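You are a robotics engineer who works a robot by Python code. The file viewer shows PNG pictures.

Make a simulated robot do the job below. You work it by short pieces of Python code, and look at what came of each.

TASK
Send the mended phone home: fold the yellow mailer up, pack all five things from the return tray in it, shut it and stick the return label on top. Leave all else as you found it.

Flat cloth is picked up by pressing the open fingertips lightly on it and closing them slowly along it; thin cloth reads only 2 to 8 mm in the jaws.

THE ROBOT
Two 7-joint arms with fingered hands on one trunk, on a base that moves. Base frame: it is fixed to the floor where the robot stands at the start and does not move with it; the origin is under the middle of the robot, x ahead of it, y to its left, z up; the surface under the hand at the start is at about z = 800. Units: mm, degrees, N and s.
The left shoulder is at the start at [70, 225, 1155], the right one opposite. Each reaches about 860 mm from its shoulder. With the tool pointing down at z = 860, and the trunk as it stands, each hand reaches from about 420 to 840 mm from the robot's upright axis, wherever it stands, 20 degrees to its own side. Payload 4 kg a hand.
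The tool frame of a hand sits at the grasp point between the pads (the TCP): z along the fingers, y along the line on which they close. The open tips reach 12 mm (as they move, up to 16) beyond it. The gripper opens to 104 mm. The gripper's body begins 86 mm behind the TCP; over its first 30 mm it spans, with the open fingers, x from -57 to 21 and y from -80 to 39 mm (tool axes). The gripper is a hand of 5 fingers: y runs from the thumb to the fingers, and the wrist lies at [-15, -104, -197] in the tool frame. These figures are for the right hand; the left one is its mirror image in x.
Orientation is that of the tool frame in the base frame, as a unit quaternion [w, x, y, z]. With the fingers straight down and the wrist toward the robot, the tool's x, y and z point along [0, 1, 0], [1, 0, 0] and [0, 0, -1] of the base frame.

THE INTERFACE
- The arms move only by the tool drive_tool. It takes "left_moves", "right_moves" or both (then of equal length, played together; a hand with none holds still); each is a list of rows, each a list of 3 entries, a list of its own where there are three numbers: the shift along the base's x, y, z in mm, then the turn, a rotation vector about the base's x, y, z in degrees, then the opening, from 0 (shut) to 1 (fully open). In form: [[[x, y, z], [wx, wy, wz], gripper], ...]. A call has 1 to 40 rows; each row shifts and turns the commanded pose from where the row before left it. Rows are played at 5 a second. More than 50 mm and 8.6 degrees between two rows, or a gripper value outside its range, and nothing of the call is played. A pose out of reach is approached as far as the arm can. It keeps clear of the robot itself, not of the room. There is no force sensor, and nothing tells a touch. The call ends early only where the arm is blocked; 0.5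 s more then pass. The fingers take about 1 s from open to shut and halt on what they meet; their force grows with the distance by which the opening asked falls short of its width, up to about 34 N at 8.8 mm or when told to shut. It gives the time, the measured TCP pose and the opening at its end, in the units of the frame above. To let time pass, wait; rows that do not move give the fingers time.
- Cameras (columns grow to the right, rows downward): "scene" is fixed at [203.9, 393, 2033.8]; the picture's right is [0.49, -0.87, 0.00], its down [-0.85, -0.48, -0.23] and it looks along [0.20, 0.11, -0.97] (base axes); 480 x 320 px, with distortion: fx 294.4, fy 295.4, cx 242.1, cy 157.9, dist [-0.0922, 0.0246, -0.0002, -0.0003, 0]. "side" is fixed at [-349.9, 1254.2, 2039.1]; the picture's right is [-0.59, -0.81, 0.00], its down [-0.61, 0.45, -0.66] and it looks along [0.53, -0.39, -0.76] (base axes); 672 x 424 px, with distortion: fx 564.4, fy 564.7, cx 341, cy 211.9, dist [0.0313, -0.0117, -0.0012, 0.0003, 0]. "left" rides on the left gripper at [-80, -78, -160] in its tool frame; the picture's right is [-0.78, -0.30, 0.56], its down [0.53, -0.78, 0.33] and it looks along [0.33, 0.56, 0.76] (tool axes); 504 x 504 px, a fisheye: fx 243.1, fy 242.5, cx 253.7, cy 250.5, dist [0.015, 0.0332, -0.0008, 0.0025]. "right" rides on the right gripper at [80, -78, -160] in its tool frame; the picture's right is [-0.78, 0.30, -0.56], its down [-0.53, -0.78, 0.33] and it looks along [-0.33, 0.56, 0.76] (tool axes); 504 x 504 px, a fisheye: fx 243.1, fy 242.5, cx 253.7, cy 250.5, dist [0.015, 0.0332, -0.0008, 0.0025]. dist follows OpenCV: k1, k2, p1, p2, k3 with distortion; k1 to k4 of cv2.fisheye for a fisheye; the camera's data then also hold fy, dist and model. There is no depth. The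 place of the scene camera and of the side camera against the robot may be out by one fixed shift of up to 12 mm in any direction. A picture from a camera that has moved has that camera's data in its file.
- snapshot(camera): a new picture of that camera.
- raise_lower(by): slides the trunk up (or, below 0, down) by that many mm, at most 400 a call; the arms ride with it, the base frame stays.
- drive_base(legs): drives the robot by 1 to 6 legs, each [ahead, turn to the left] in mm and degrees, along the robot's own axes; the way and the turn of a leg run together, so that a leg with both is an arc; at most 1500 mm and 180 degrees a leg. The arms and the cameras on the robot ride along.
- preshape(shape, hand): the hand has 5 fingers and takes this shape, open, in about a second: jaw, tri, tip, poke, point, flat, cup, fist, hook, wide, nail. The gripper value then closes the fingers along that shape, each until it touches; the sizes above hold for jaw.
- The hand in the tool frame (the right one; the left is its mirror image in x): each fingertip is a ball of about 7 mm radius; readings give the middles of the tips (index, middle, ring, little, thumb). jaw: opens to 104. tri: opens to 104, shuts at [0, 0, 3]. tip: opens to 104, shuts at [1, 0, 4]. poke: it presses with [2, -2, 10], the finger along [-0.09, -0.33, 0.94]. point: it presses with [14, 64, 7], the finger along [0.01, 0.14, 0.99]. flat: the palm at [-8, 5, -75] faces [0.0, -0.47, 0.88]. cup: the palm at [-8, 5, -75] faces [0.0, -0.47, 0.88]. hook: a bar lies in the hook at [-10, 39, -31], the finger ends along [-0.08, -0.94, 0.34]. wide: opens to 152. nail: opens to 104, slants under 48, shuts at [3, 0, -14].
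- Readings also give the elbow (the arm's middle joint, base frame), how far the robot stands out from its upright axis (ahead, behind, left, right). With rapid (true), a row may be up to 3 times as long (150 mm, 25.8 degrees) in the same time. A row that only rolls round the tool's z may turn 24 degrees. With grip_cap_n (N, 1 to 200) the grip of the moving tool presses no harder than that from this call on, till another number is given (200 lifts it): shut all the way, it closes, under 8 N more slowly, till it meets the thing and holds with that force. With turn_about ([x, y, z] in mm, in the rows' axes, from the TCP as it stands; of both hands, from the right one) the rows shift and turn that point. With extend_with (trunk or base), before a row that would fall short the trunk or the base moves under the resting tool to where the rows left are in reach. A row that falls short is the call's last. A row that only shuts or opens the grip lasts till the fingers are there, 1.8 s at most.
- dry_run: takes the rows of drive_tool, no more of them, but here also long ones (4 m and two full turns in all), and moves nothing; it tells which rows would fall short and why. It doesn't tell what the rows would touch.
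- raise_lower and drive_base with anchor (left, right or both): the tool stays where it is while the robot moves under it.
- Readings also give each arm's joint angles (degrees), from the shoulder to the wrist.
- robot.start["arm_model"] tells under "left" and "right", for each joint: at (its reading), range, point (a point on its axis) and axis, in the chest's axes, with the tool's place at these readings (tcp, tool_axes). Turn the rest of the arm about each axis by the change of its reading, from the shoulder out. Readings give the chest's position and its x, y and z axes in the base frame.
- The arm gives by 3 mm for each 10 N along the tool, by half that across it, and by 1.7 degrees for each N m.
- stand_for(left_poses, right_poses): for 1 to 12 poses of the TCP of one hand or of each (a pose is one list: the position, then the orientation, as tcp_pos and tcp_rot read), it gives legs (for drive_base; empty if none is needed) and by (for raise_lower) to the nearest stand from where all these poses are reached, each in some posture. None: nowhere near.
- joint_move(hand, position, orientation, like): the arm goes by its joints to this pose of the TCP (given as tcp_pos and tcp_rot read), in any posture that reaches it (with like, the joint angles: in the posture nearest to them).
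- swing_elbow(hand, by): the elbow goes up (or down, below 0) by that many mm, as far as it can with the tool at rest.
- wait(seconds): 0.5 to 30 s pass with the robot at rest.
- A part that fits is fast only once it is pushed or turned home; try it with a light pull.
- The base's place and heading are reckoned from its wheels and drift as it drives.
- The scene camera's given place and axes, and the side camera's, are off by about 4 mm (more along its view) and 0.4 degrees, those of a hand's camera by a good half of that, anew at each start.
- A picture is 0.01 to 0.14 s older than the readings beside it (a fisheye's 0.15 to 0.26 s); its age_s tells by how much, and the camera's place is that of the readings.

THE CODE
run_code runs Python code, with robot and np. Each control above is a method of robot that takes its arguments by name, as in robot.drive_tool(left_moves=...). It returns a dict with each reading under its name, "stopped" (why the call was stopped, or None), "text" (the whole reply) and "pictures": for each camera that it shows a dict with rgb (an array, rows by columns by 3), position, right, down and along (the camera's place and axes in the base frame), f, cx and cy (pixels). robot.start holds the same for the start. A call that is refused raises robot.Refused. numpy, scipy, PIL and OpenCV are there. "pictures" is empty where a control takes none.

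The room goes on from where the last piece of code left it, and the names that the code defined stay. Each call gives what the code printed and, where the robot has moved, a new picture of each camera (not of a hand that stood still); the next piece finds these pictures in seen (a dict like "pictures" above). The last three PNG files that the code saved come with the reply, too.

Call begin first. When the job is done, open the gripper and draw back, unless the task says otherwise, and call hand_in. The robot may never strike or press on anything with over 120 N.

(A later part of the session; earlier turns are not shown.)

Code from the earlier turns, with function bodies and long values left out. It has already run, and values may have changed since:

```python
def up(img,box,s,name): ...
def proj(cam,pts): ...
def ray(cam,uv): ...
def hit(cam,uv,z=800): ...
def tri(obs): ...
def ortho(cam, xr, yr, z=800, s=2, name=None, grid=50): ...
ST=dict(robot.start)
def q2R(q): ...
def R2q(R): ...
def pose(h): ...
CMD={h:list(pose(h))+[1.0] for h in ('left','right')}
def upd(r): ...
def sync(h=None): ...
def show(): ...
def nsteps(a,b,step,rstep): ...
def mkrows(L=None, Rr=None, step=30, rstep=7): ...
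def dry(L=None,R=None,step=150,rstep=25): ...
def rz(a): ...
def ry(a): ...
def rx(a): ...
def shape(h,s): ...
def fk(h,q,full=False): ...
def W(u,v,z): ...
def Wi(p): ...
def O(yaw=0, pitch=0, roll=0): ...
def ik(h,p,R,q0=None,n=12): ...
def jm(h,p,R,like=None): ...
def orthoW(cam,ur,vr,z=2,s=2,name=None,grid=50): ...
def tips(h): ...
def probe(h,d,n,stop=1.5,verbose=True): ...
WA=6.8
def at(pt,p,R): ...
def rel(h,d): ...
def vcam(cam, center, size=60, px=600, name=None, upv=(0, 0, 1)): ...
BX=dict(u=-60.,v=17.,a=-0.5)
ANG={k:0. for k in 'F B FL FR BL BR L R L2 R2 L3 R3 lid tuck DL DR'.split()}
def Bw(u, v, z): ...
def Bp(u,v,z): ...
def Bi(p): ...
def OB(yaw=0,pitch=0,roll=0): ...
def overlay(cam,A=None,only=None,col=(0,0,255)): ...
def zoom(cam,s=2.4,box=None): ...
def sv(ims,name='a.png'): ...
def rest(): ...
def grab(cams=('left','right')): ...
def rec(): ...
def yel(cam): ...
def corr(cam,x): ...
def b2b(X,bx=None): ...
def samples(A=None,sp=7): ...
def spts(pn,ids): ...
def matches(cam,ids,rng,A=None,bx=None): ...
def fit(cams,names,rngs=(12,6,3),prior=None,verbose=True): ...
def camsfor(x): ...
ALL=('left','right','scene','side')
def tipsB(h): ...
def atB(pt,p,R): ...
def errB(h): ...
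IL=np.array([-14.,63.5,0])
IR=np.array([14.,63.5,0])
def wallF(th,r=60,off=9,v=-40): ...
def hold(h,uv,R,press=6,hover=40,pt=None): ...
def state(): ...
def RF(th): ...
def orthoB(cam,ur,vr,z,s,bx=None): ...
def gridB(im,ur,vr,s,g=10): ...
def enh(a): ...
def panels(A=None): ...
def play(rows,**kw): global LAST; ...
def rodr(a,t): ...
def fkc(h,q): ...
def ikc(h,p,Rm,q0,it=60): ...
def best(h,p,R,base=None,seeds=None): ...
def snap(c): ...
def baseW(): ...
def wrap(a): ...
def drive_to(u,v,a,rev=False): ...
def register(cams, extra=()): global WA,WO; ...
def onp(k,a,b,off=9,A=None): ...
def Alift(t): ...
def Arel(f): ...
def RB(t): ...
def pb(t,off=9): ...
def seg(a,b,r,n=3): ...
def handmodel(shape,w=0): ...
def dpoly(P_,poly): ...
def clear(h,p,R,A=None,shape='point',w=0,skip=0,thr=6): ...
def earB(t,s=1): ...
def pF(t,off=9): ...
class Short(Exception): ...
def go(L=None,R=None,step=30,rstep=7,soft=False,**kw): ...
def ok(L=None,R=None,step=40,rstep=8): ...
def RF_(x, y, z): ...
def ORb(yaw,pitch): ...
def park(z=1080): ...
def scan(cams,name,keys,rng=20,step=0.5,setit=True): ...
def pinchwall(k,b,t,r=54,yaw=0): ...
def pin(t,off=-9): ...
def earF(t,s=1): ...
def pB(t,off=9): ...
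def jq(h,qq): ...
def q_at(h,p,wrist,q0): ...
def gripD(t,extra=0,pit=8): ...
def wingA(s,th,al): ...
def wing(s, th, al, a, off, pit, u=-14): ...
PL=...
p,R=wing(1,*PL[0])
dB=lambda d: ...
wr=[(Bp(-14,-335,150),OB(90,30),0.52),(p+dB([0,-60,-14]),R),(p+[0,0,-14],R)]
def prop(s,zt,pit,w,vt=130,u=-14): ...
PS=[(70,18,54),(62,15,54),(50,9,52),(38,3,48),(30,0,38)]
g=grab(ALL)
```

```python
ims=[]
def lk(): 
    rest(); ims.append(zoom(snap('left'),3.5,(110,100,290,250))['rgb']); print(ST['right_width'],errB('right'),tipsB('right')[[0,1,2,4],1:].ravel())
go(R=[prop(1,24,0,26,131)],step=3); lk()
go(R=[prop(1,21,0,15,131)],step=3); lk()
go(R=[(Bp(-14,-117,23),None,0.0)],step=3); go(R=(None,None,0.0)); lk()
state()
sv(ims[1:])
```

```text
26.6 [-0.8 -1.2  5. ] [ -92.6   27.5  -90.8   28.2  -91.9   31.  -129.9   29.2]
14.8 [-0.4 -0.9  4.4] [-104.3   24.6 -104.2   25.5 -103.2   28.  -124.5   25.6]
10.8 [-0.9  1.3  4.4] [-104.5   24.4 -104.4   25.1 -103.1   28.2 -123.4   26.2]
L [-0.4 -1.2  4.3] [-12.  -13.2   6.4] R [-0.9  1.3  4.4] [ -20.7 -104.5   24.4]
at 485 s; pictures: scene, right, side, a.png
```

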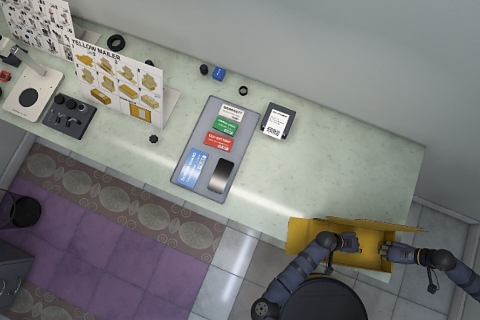

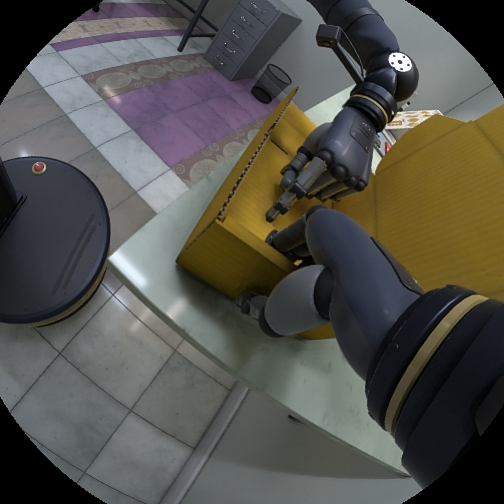

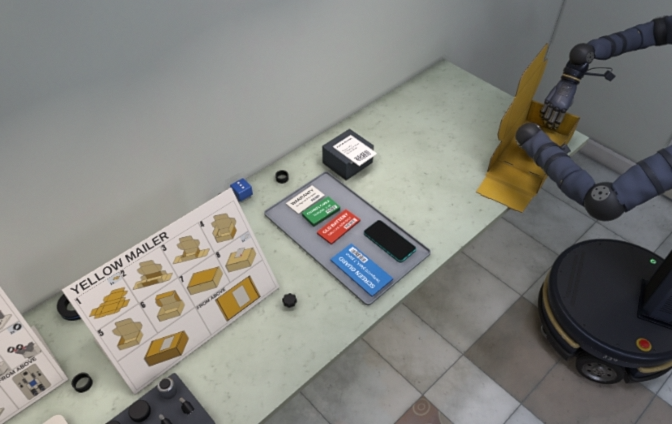

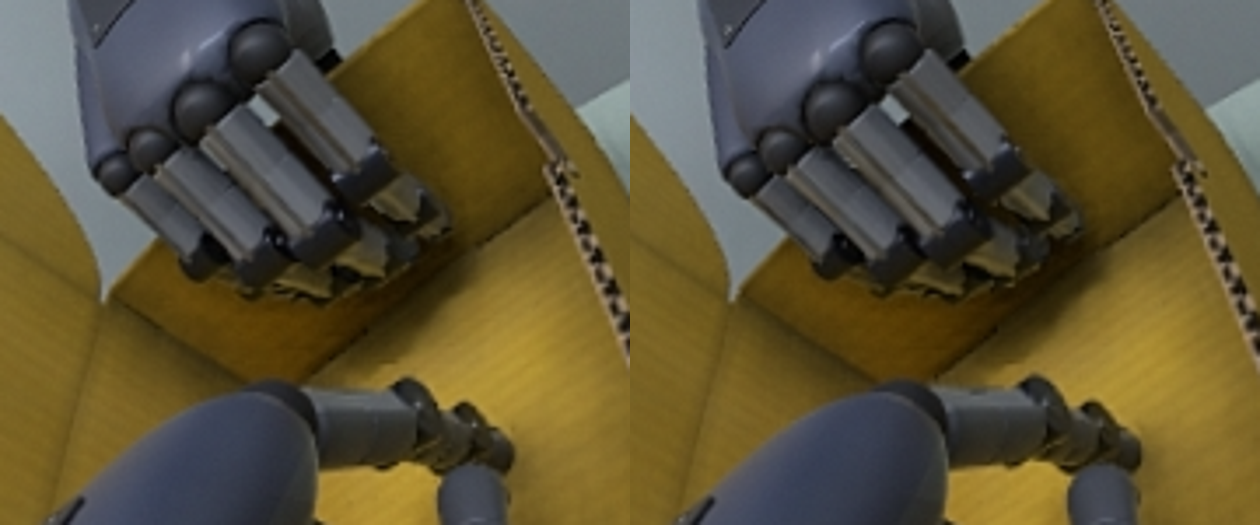

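```python
ims=[]
go(R=[(Bp(-14,-117,28),None,0.2)],step=2); go(R=(None,None,0.2)); lk()
go(R=(None,None,0.42)); go(R=(None,None,0.42)); lk()
sv(ims)
```

```text
21.7 [-2.  -0.7  3. ] [-100.5   28.  -100.9   26.8  -99.9   31.3 -134.6   28.5]
39.4 [-2.  -0.7  3.1] [ -88.7   26.2  -89.    27.5  -88.3   31.2 -146.3   28.1]
at 494 s; pictures: scene, right, side, a.png
```

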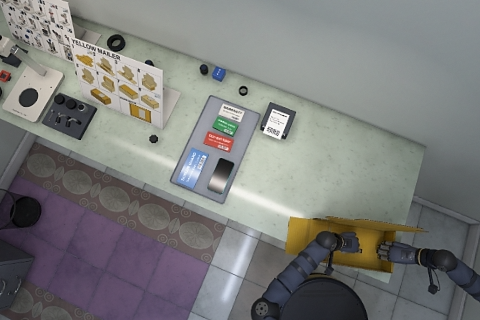

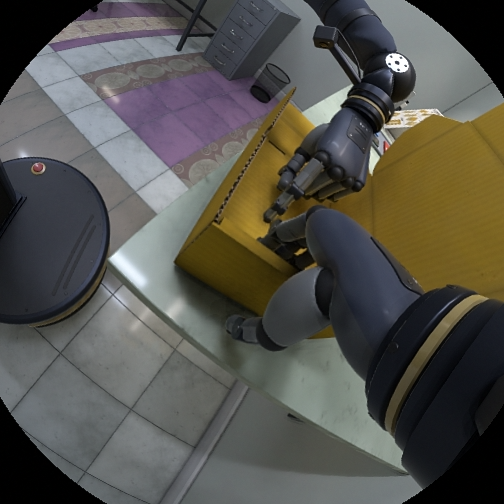

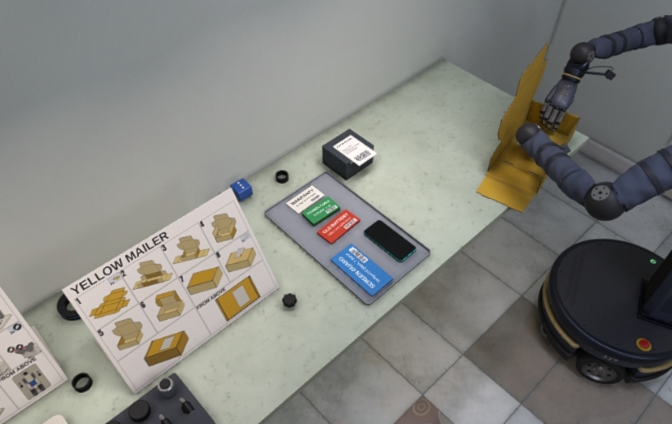

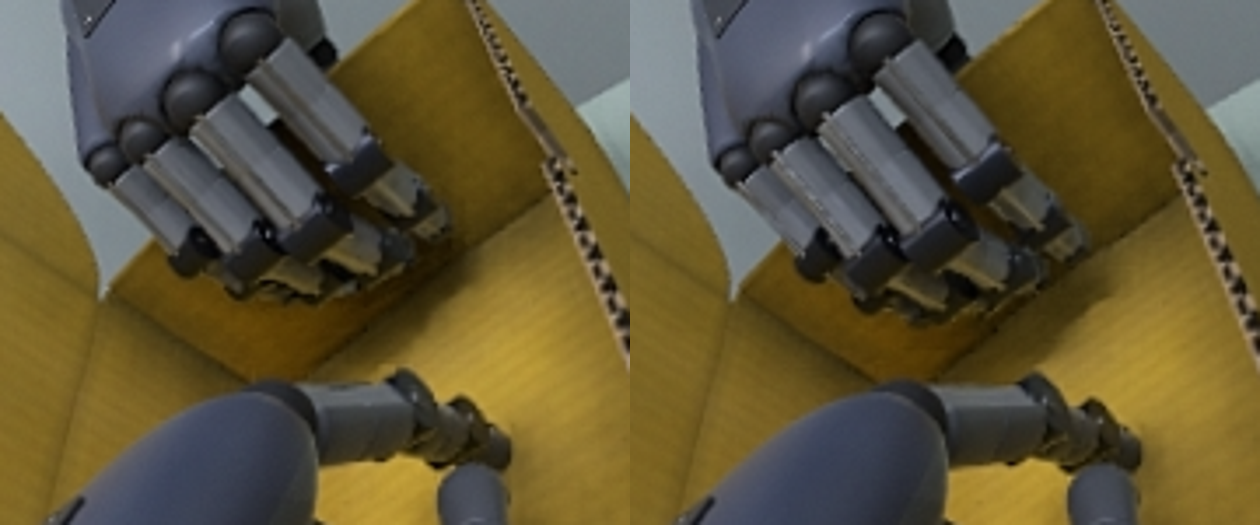

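```python
go(R=[(Bp(-14,-117,60),),(Bp(-14,-117,130),)],step=10)
go(R=(Bp(-10,-110,170),OB(70,0)))
ANG.update(R=90,R2=90,R3=90,FR=90,BR=90); g=grab(ALL); state()
fit(list(g.values()),['u','v','a','B','lid'],rngs=(6,3))
sv([zoom(g['left'],3,(100,70,330,300))['rgb'],overlay(zoom(g['right'],2.5,(60,150,336,426)))])
```

```text
L [-0.4 -1.3  5.8] [-11.5 -12.6   8.2] R [-0.5 -0.4  4.2] [ -6.1 -81.2 169.3]
{'u': -85.2, 'v': -166.4, 'a': 12.8, 'B': 86.1, 'lid': 3.9} n [222, 211, 468, 372] med 0.58
at 498 s; pictures: scene, right, side, a.png
```

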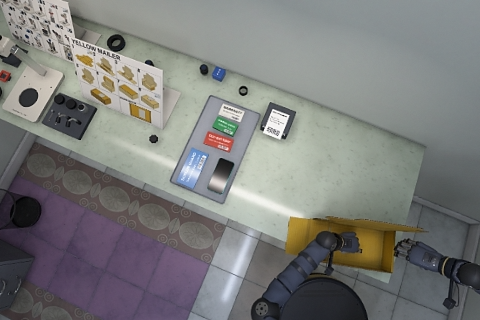

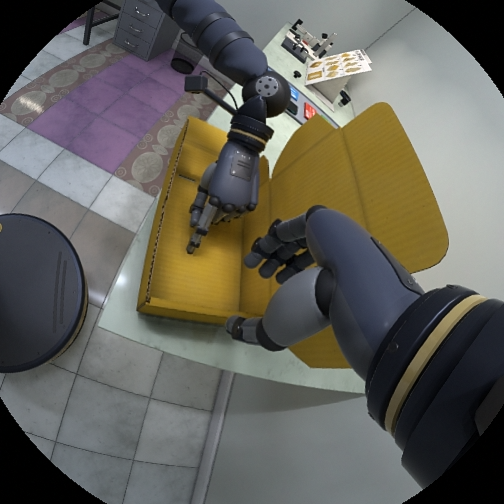

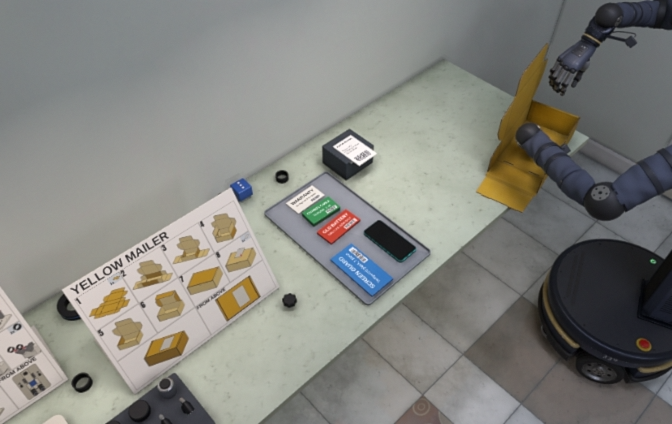

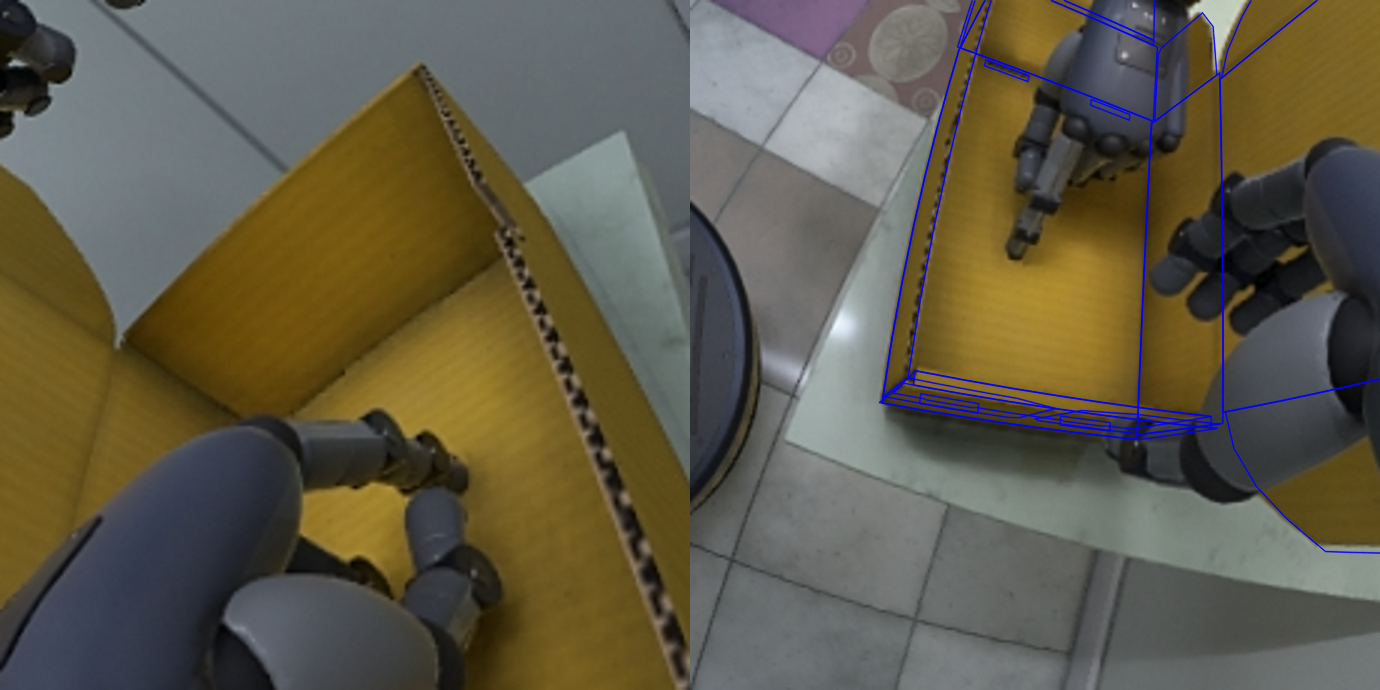

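```python
sync('right')
def earB(t,s=1):
    R=OB(s*(108-36*min(t/120,1)),36); return atB(IR if s==1 else IL,onp('BR' if s==1 else 'BL',55,38,9,{'BR':t,'BL':t}),R),R
b0=dict(BX); u0,v0,a0=baseW()
for a,cu,cv in ((35,-65,-170),(45,-65,-170),(55,-65,-170),(45,-65,-130)):
    BX.update(u=cu,v=cv,a=a)
    KP=[earB(0,-1),earB(60,-1),earB(130,-1),earF(0,-1),earF(130,-1),wing(-1,*PL[0]),wing(-1,*PL[4]),wing(-1,*PL[-1]),prop(-1,23,0,10)[:2]]
    KR=[(atB(IR,(-14,12,9),OB(86,6)),OB(86,6)),(atB(IR,(-14,12,140),OB(86,6)),OB(86,6))]
    for zc in (1225,1300):
        print(a,cv,zc,[int(best('left',p,R,(u0,v0,a0,zc),[[30,45,-60,100,20,-30,10]])[0][0]) for p,R in KP],[int(best('right',p,R,(u0,v0,a0,zc),[[30,45,-60,100,60,-50,-10]])[0][0]) for p,R in KR])
BX.update(b0)
```

```text
35 -170 1225 [-3, 58, 50, 19, 34, 31, 46, 36, 39] [46, 40]
35 -170 1300 [-34, 52, 63, 34, 42, -18, 58, 45, 49] [46, 44]
45 -170 1225 [45, 55, 40, 12, 35, 46, 32, 27, 32] [39, 34]
45 -170 1300 [22, 62, 55, 27, 44, 34, 44, 37, 42] [41, 37]
55 -170 1225 [60, 42, 32, 9, 28, 56, 20, 19, 26] [32, 28]
55 -170 1300 [55, 57, 47, 25, 42, 47, 33, 30, 37] [34, 31]
45 -130 1225 [35, 61, 44, 15, 36, 39, 38, 30, 35] [39, 34]
45 -130 1300 [-13, 63, 59, 30, 46, 25, 50, 40, 45] [34, 37]
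at 498 s; pictures: none, as the robot has not moved
```

```python
go(L=[(rel('left',[0,0,15]),),(rel('left',[-15,0,150]),),(W(-200,60,170),O(-45,8))])
upd(robot.raise_lower(by=60)); sync()
def movebox(h,tgt,n=6,lift=2,step=8):
    # hand h holds the box rigidly; carry it from BX to tgt (u,v,a)
    p0,R0=CMD[h][0].copy(),CMD[h][1]; c0=Bp(0,0,0); wp=[(p0+[0,0,lift],R0)]
    for f in np.linspace(0,1,n+1)[1:]:
        da=(tgt[2]-BX['a'])*f; c=W(BX['u']+(tgt[0]-BX['u'])*f,BX['v']+(tgt[1]-BX['v'])*f,0)
        wp.append((c+rz(da).apply(p0-c0)+[0,0,lift],rz(da)*R0))
    wp.append((wp[-1][0]-[0,0,lift],))
    k='L' if h=='left' else 'R'; s=ok(**{k:wp}); print(s)
    if not s.startswith('every'): raise Short(s)
    go(**{k:wp},step=step,rstep=2.5); BX.update(u=tgt[0],v=tgt[1],a=tgt[2])
go(R=[(Bp(-14,-116.5,125),OB(90,0),0.35)]); go(R=(Bp(-14,-116.5,42),),step=15)
go(R=(None,None,0.0),grip_cap_n=20); go(R=(None,None,0.0))
g=grab(ALL); fit(list(g.values()),['u','v','a'],rngs=(12,6,3))
movebox('right',(-65,-165,45))
go(R=(None,None,0.35),grip_cap_n=200); go(R=(rel('right',[0,0,110]),))
g=grab(ALL); fit(list(g.values()),['u','v','a','B','lid'],rngs=(25,12,6,3)); show()
```

```text
{'u': -72.0, 'v': -165.5, 'a': 6.0} n [279, 243, 357, 272] med 0.48
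every row is in reach
{'u': -64.8, 'v': -167.2, 'a': 46.4, 'B': 81.3, 'lid': 11.0} n [298, 175, 369, 308] med 0.75
left [ 222.7  143.5 1029.3] err [ 0.7 -0.3 -0.3] rot err 0.1 w 95.9 point J [ 44.  75. -51. 114. 106. -52. -42.] elb [-180.  255. 1219.]
right [ 468.  -149.   950.2] err [ 1.9 -0.3 -1.8] rot err 0.5 w 37.2 jaw J [ 58.  30. -59.  75.  97. -89. -82.] elb [ 415. -467. 1136.]
t 516.0 base [-51.5, -293.1, 29.1] chest [-51.7, -289.8, 1282.3]
at 516 s; pictures: scene, right, left, side
```

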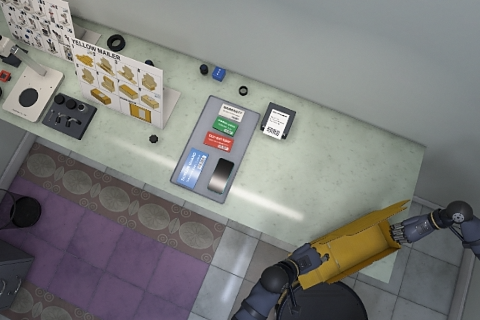

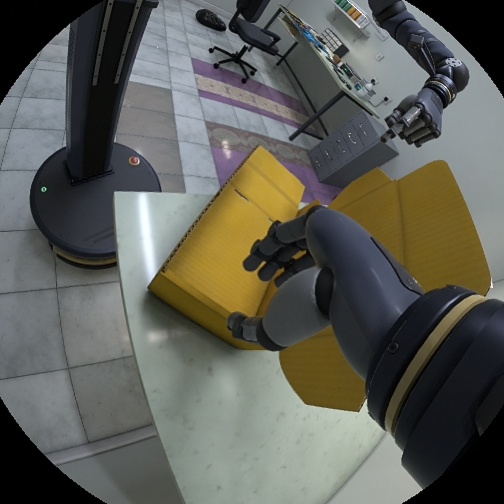

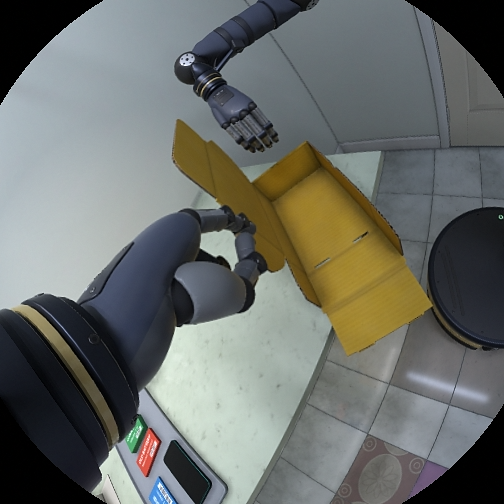

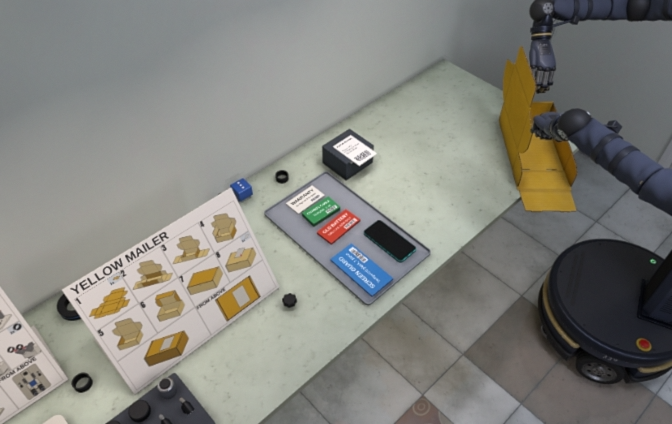

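```python
shape('right','point')
Rr=OB(86,6)
go(R=(atB(IR,(-14,-10,150),Rr),Rr),L=(Bp(-30,190,150),OB(-70,0)))
ANG.update(B=86,lid=4)
g=grab(ALL); fit(list(g.values()),['u','v','a','B','lid','DL','BL','L'],rngs=(12,6,3)); scan([g['left'],g['right']],'F',['F','FL'],10);scan([g['left'],g['right']],'FL',['FL'],15)
sv([overlay(zoom(g['left'],1.4)),overlay(zoom(g['right'],1.4))])
```

```text
{'u': -65.7, 'v': -168.2, 'a': 46.3, 'B': 79.5, 'lid': 12.8, 'DL': 6.8, 'BL': -3.2, 'L': -0.4} n [305, 183, 357, 300] med 0.78
F 88.5 per cam [(89.5, 0.08), (88.0, 0.09)]
FL -0.5 per cam [(-0.5, 0.08), (-1.5, 0.07)]
at 520 s; pictures: scene, right, left, side, a.png
```

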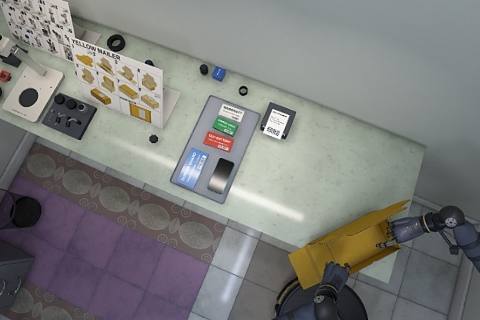

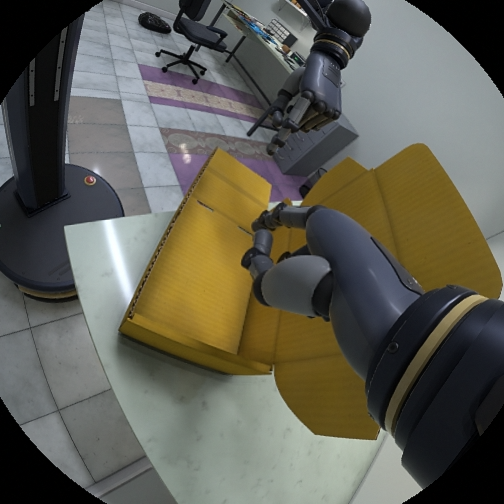

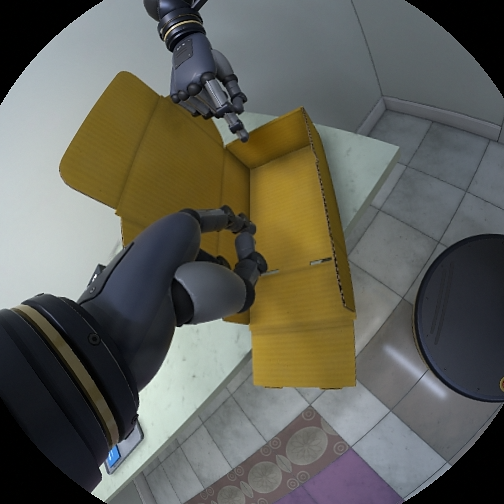

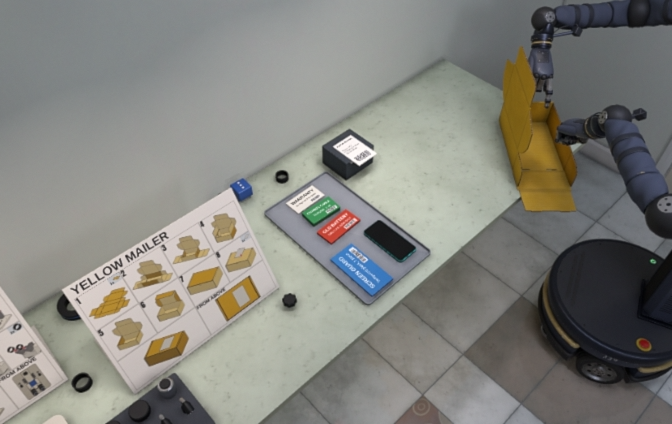

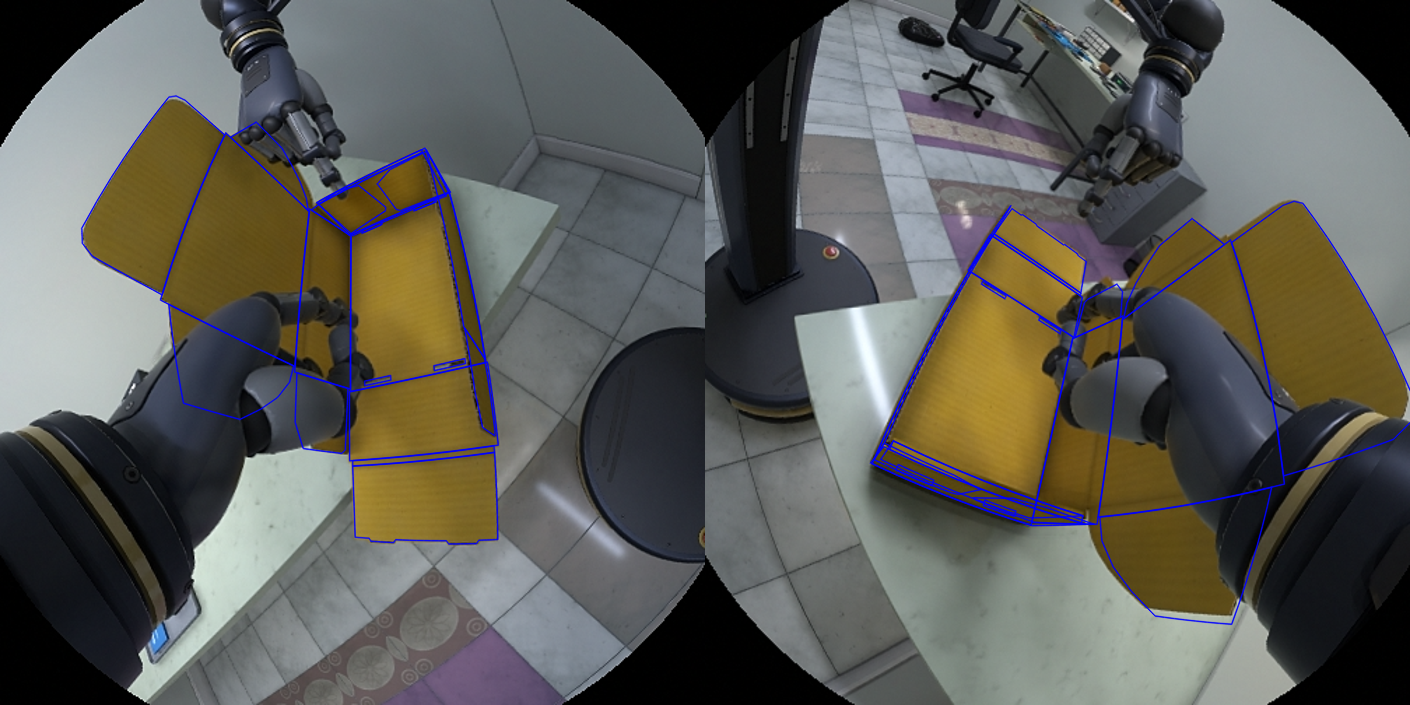

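```python
ANG.update(B=86,lid=4,DL=0,BL=0,L=0,FL=0)
fit(list(g.values()),['B','lid','tuck','DL','DR'],rngs=(6,3))
hold('right',(-14,12),Rr,8,120)
for t in (0,30,60,90,120,134): print(t,clear('left',*earB(t,-1),A={'BL':t},skip=1))
R0=earB(0,-1)[1]
wl=[(atB(IL,(40,260,110),OB(-90,25)),OB(-90,25)),(atB(IL,(108,240,55),R0),R0),(atB(IL,(106,173,41),R0),R0)]
s=ok(L=wl+[earB(t,-1) for t in range(0,133,22)]); print(s)
for w in wl: print(clear('left',w[0],w[1]))
if s.startswith('every'):
    go(L=wl); go(L=[earB(t,-1) for t in range(0,51,10)],step=8)
    ANG.update(BL=47); g=grab(ALL); state()
    sv([overlay(zoom(g['left'],1.4)),overlay(zoom(g['right'],1.4))])
```

```text
{'B': 79.3, 'lid': 14.3, 'tuck': -5.7, 'DL': 4.9, 'DR': 2.0} n [309, 211, 347, 294] med 0.85
0 {'BL': (2, [-13, 60, -14])}
30 {'BL': (5, [-13, 60, -14])}
60 {}
90 {}
120 {}
134 {}
every row is in reach
{}
{}
{}
L [-0.7 -1.  -0.5] [ 48.5 158.   44.1] R [0.4 0.5 5.5] [-13.8  11.    8.2]
at 530 s; pictures: scene, right, left, side, a.png
```

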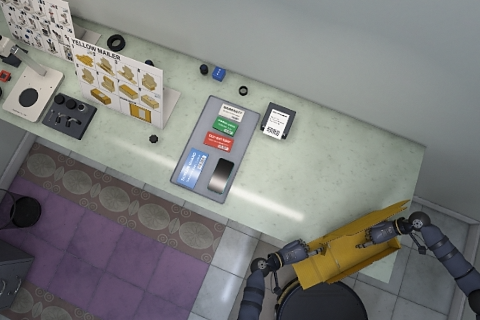

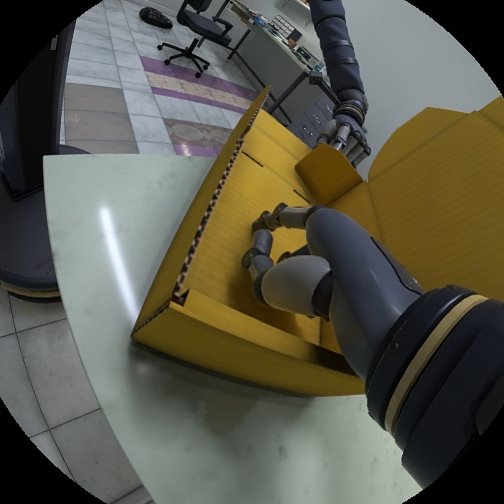

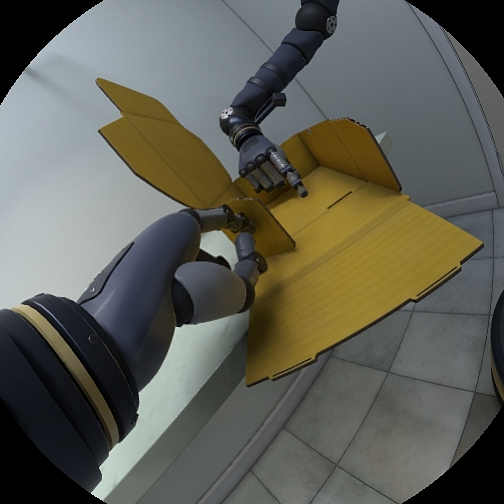

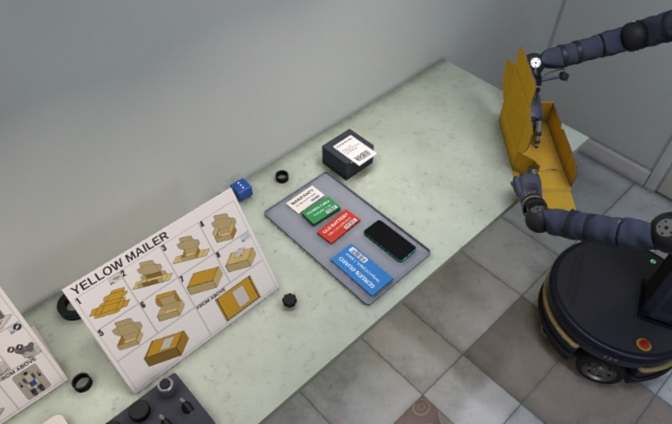

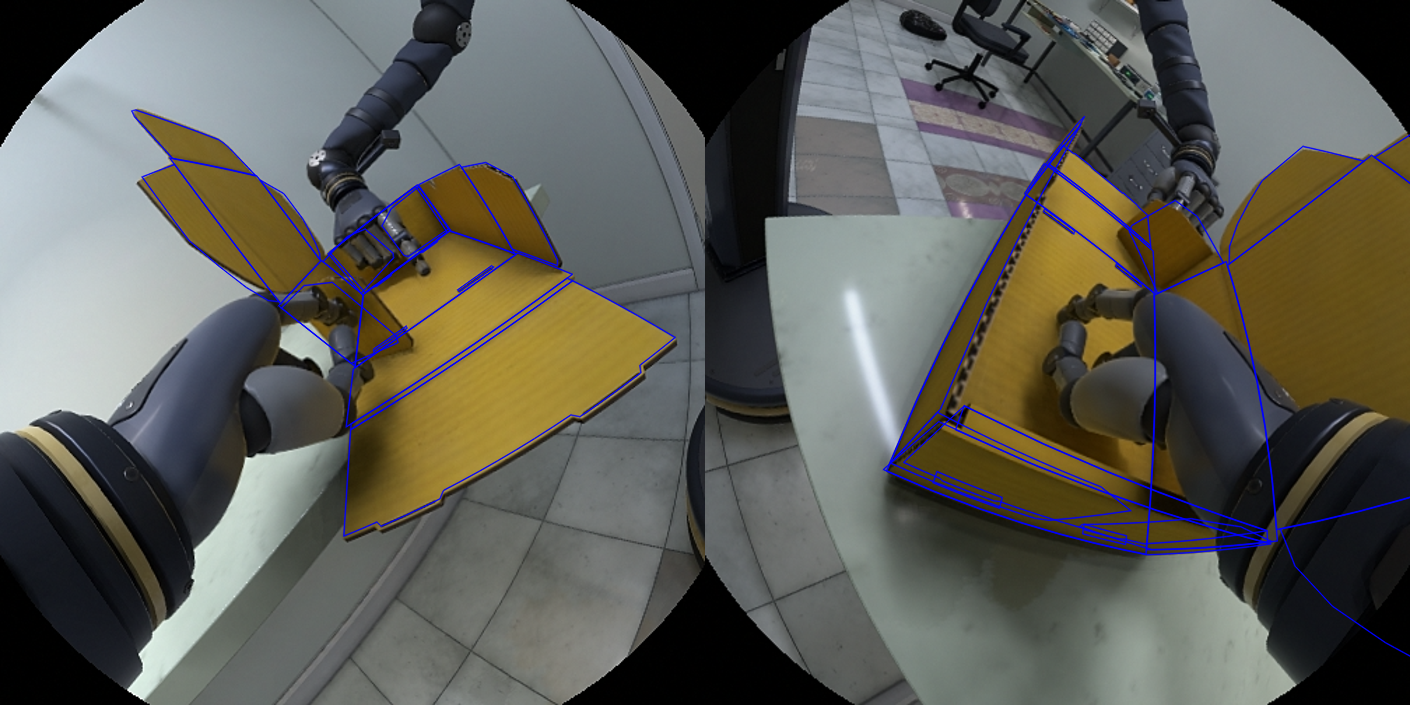

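```python
ANG.update(B=85,lid=5,tuck=0)
go(L=[earB(t,-1) for t in range(60,131,10)]+[earB(131,-1)],step=8)
rest(); state()
go(L=[earB(t,-1) for t in range(120,59,-12)],step=12)
ANG.update(BL=90)
R0=earF(0,-1)[1]
wl=[(atB(IL,(20,200,70),OB(-85,30)),OB(-85,30)),(atB(IL,(-40,200,135),OB(-70,24)),OB(-70,24)),(atB(IL,(-104,175,125),R0),R0),(atB(IL,(-102,173,33),R0),R0)]
for w in wl: print(clear('left',w[0],w[1]))
s=ok(L=wl+[earF(t,-1) for t in range(0,133,22)]); print(s)
if s.startswith('every'):
    go(L=wl[:2]); g=grab(ALL); fit(list(g.values()),['u','v','a'],rngs=(6,3)); scan([g['left'],g['right']],'BL',['BL'],15)
    go(L=wl[2:]); go(L=[earF(t,-1) for t in range(0,37,9)],step=8)
    ANG.update(FL=33); g=grab(ALL); state()
    sv([overlay(zoom(g['left'],1.4)),overlay(zoom(g['right'],1.4))])
```

```text
L [-0.9 -1.5  0.5] [32.8 85.9 43.1] R [0.4 0.2 5.5] [-14.2  12.    8.1]
{}
{}
{}
{}
every row is in reach
{'u': -64.8, 'v': -167.3, 'a': 46.6} n [290, 131, 360, 287] med 0.88
BL 89.5 per cam [(89.5, 0.06), (96.5, 0.02)]
L [-0.9 -1.1  1.3] [-54.  166.6  33.3] R [2.6 0.3 5. ] [-12.9   9.9   7.2]
at 544 s; pictures: scene, right, left, side, a.png
```

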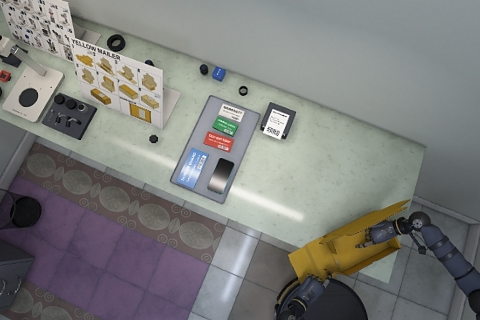

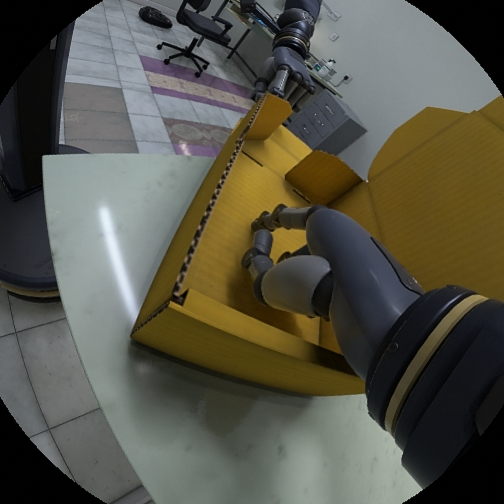

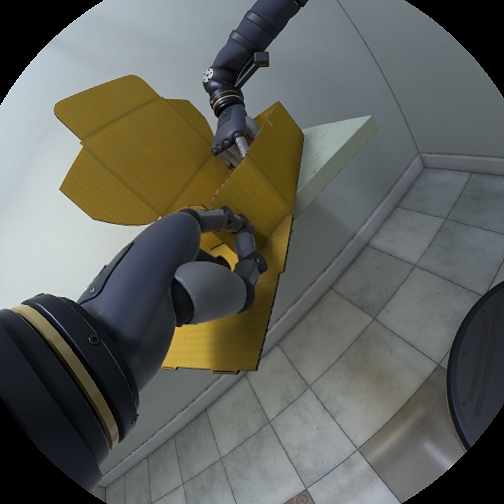

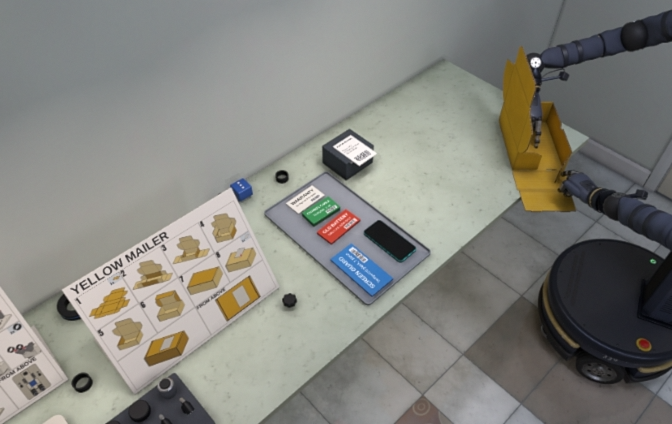

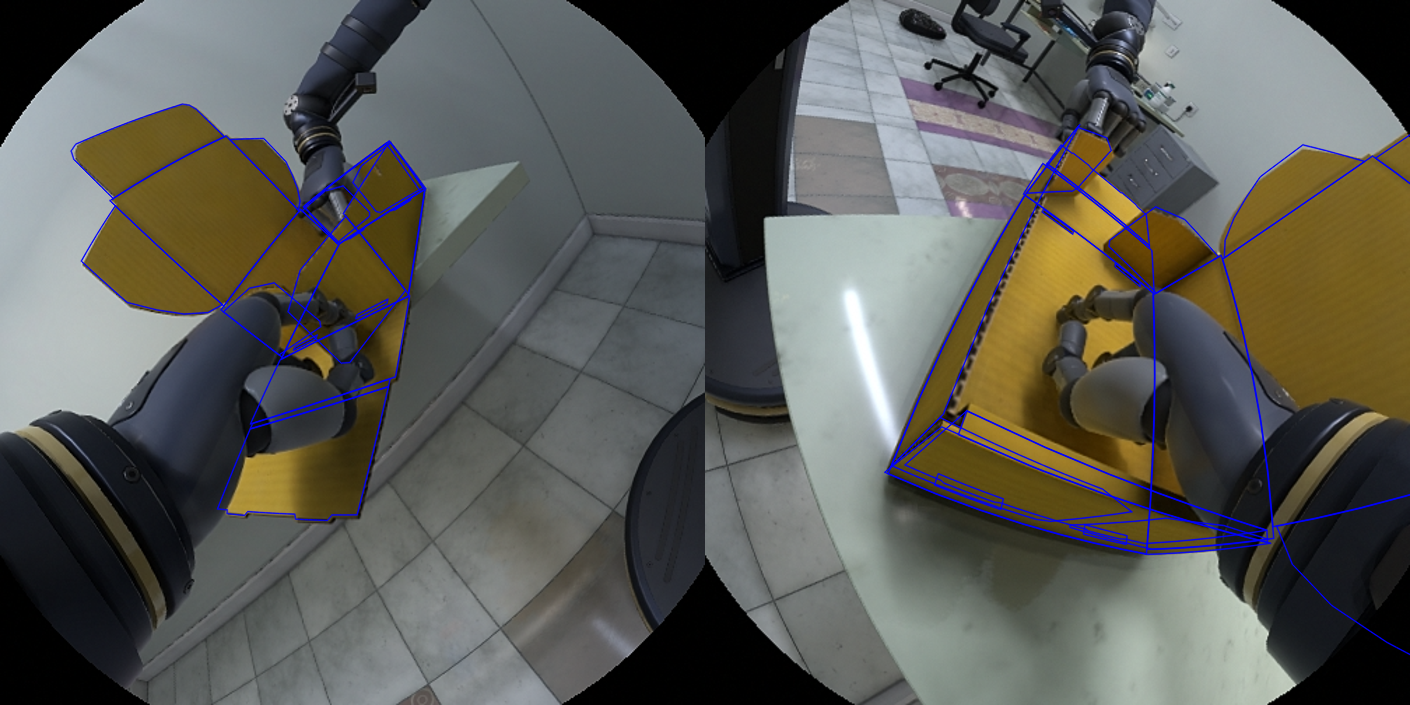

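```python
go(L=[earF(t,-1) for t in range(45,131,9)]+[earF(131,-1)],step=8)
rest(); state()
go(L=[earF(t,-1) for t in range(120,59,-12)],step=12)
go(L=[(atB(IL,(-30,175,60),OB(-85,24)),OB(-85,24)),(Bp(-5,150,150),OB(-75,0))])
ANG.update(FL=90); g=grab(ALL); state()
fit(list(g.values()),['u','v','a'],rngs=(6,3)); scan([g['left'],g['right']],'F',['F'],8); scan([g['left'],g['right']],'FL',['FL'],12); scan([g['left'],g['right']],'BL',['BL'],12)
fit(list(g.values()),['lid','DL'],rngs=(6,3))
v=vcam(g['left'],Bp(0,116,50),120,700,upv=dB([0,-1,0]))
sv([overlay(v,only=['FL','BL','F','B','floor','DL']),overlay(zoom(g['right'],2.8,(200,50,450,300)))])
```

```text
L [-1.  -1.8 -0.9] [-31.6  84.8  31.5] R [2.5 0.6 4.6] [-13.1  10.2   6.8]
L [ 1.4 -1.3  0.8] [ -0.9  83.9 150.7] R [2.6 0.5 4.5] [-11.8  12.    7.2]
{'u': -65.4, 'v': -167.4, 'a': 46.6} n [305, 135, 345, 299] med 1.02
F 89.0 per cam [(88.0, 0.06), (89.5, 0.11)]
FL 83.0 per cam [(83.0, 0.09), (89.0, 0.04)]
BL 89.5 per cam [(89.5, 0.08), (96.0, 0.02)]
{'lid': 5.1, 'DL': 1.7} n [299, 133, 344, 298] med 0.98
at 555 s; pictures: scene, right, left, side, a.png
```

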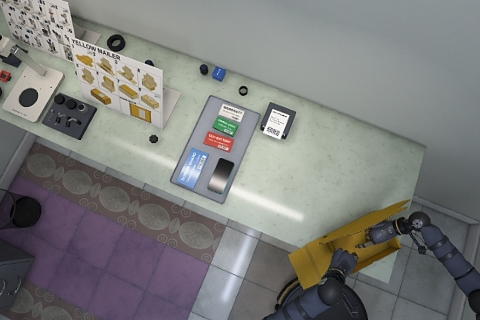

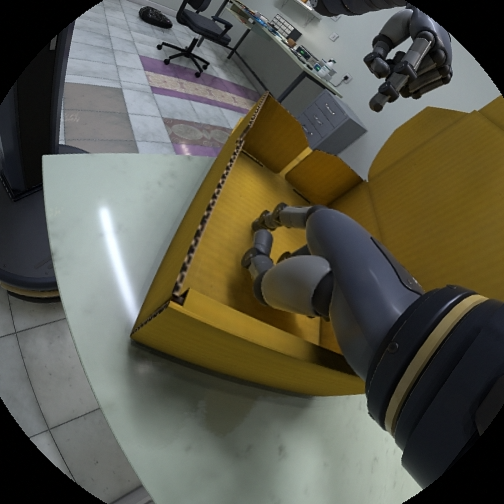

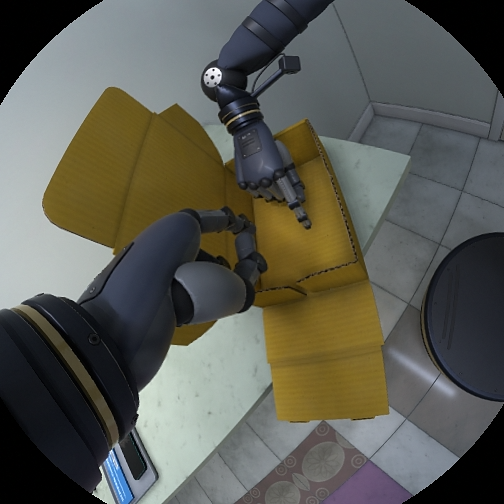

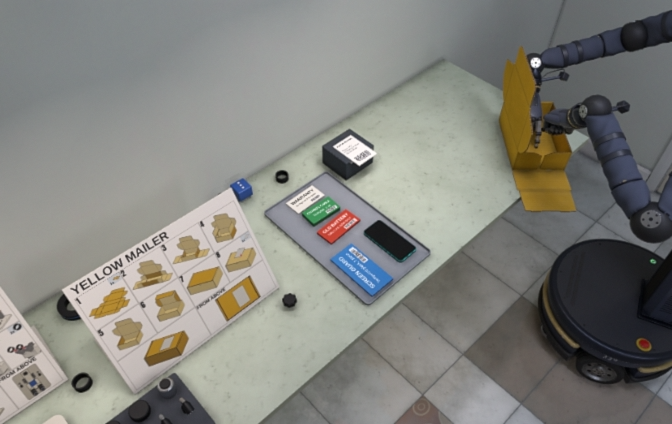

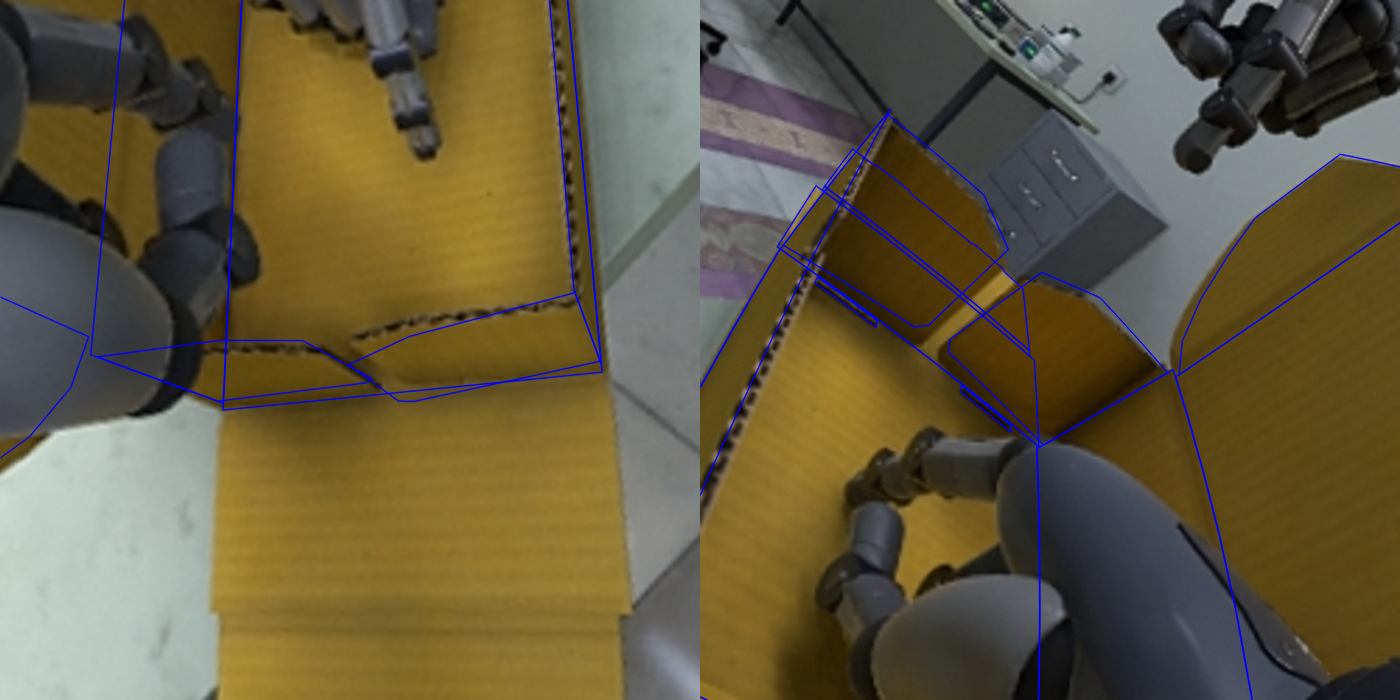

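```python
ANG.update(FL=92,B=86,lid=4)
fit(list(g.values()),['u','v','a','R','L','lid','tuck','DR'],rngs=(6,3,2))
for c in g: 
    b=dict(BX); fit([g[c]],['u','v','a'],rngs=(4,2)); BX.update(b)
sync('left')
go(L=(Bp(-14,300,150),OB(-90,25)))
shape('left','jaw')
p,R=wing(-1,*PL[0])
wl=[(Bp(-14,335,140),OB(-90,30),0.52),(p+dB([0,60,-14]),R),(p+[0,0,-14],R)]
for w in wl: print(clear('left',w[0],w[1],None,'jaw',54))
for x in PL[:5]: print(clear('left',*wing(-1,*x),wingA(-1,x[0],x[1]),'jaw',54,thr=3).get('table'))
print(ok(L=wl+[wing(-1,*x) for x in PL[::2]]))
```

```text
{'u': -66.0, 'v': -167.0, 'a': 46.5, 'R': 88.3, 'L': -0.3, 'lid': 3.8, 'tuck': -0.0, 'DR': -1.4} n [263, 128, 262, 283] med 0.79
{'u': -68.0, 'v': -167.0, 'a': 46.4} n [267] med 0.50
{'u': -65.6, 'v': -167.5, 'a': 46.4} n [129] med 0.36
{'u': -61.7, 'v': -164.2, 'a': 46.1} n [349] med 0.72
{'u': -65.3, 'v': -164.1, 'a': 46.7} n [284] med 0.39
{}
{}
{'L3': (-3, [28, 43, -25])}
None
None
None
None
None
every row is in reach
at 558 s; pictures: scene, right, left, side
```

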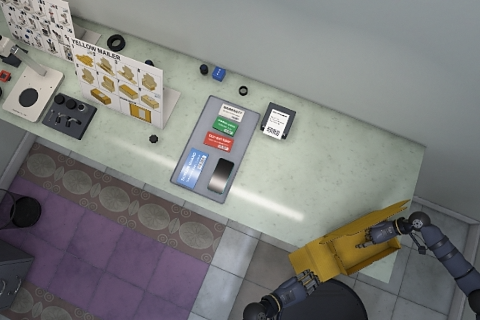

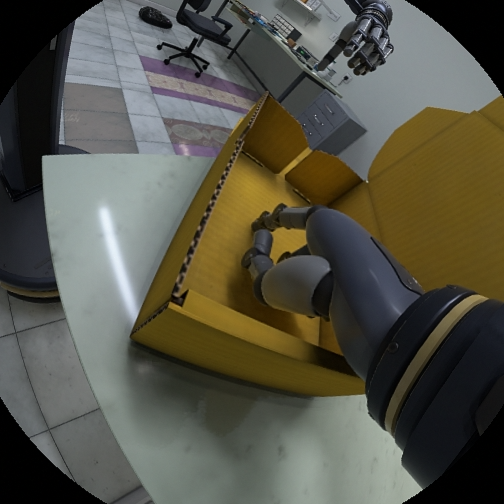

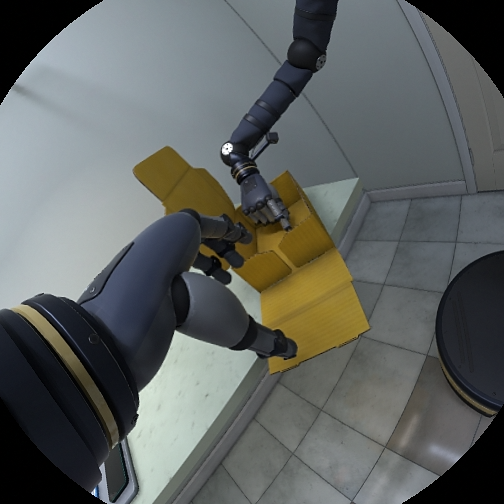

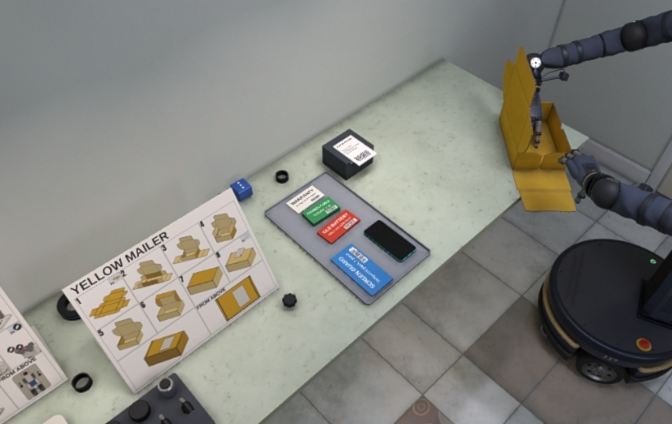

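```python
BX.update(u=-67.3,v=-167.1,a=46.4)
p,R=wing(-1,*PL[0])
wl=[(Bp(-14,335,140),OB(-90,30),0.52),(p+dB([0,60,-18]),R),(p+[0,0,-18],R)]
go(L=wl)
go(L=[wing(-1,*x) for x in PL[:6]],step=12,rstep=4)
ANG.update(wingA(-1,67,22)); g=grab(ALL); state()
i1=overlay(zoom(g['right'],2.8,(200,20,450,270)))
go(L=[wing(-1,*x) for x in PL[6:]],step=8,rstep=3)
ANG.update(wingA(-1,90,84)); g=grab(ALL); state(); print(tipsB('left'))
sv([i1,overlay(zoom(g['right'],2.8,(200,20,450,270)))])
```

```text
L [-4.1 -0.2 -0.6] [-24.1 159.3 136.3] R [2.4 0.7 4.8] [-10.5   8.8   7. ]
L [-2.9 -1.2  1.4] [-23.   67.   95.6] R [2.7 0.5 4.3] [-10.6  10.    8.2]
[[-23.   67.   95.6]
 [ -5.2  67.1  95.5]
 [ 10.5  66.7  99.4]
 [ 25.3  69.1 111.3]
 [-16.7 132.3  73.5]]
at 572 s; pictures: scene, right, left, side, a.png
```

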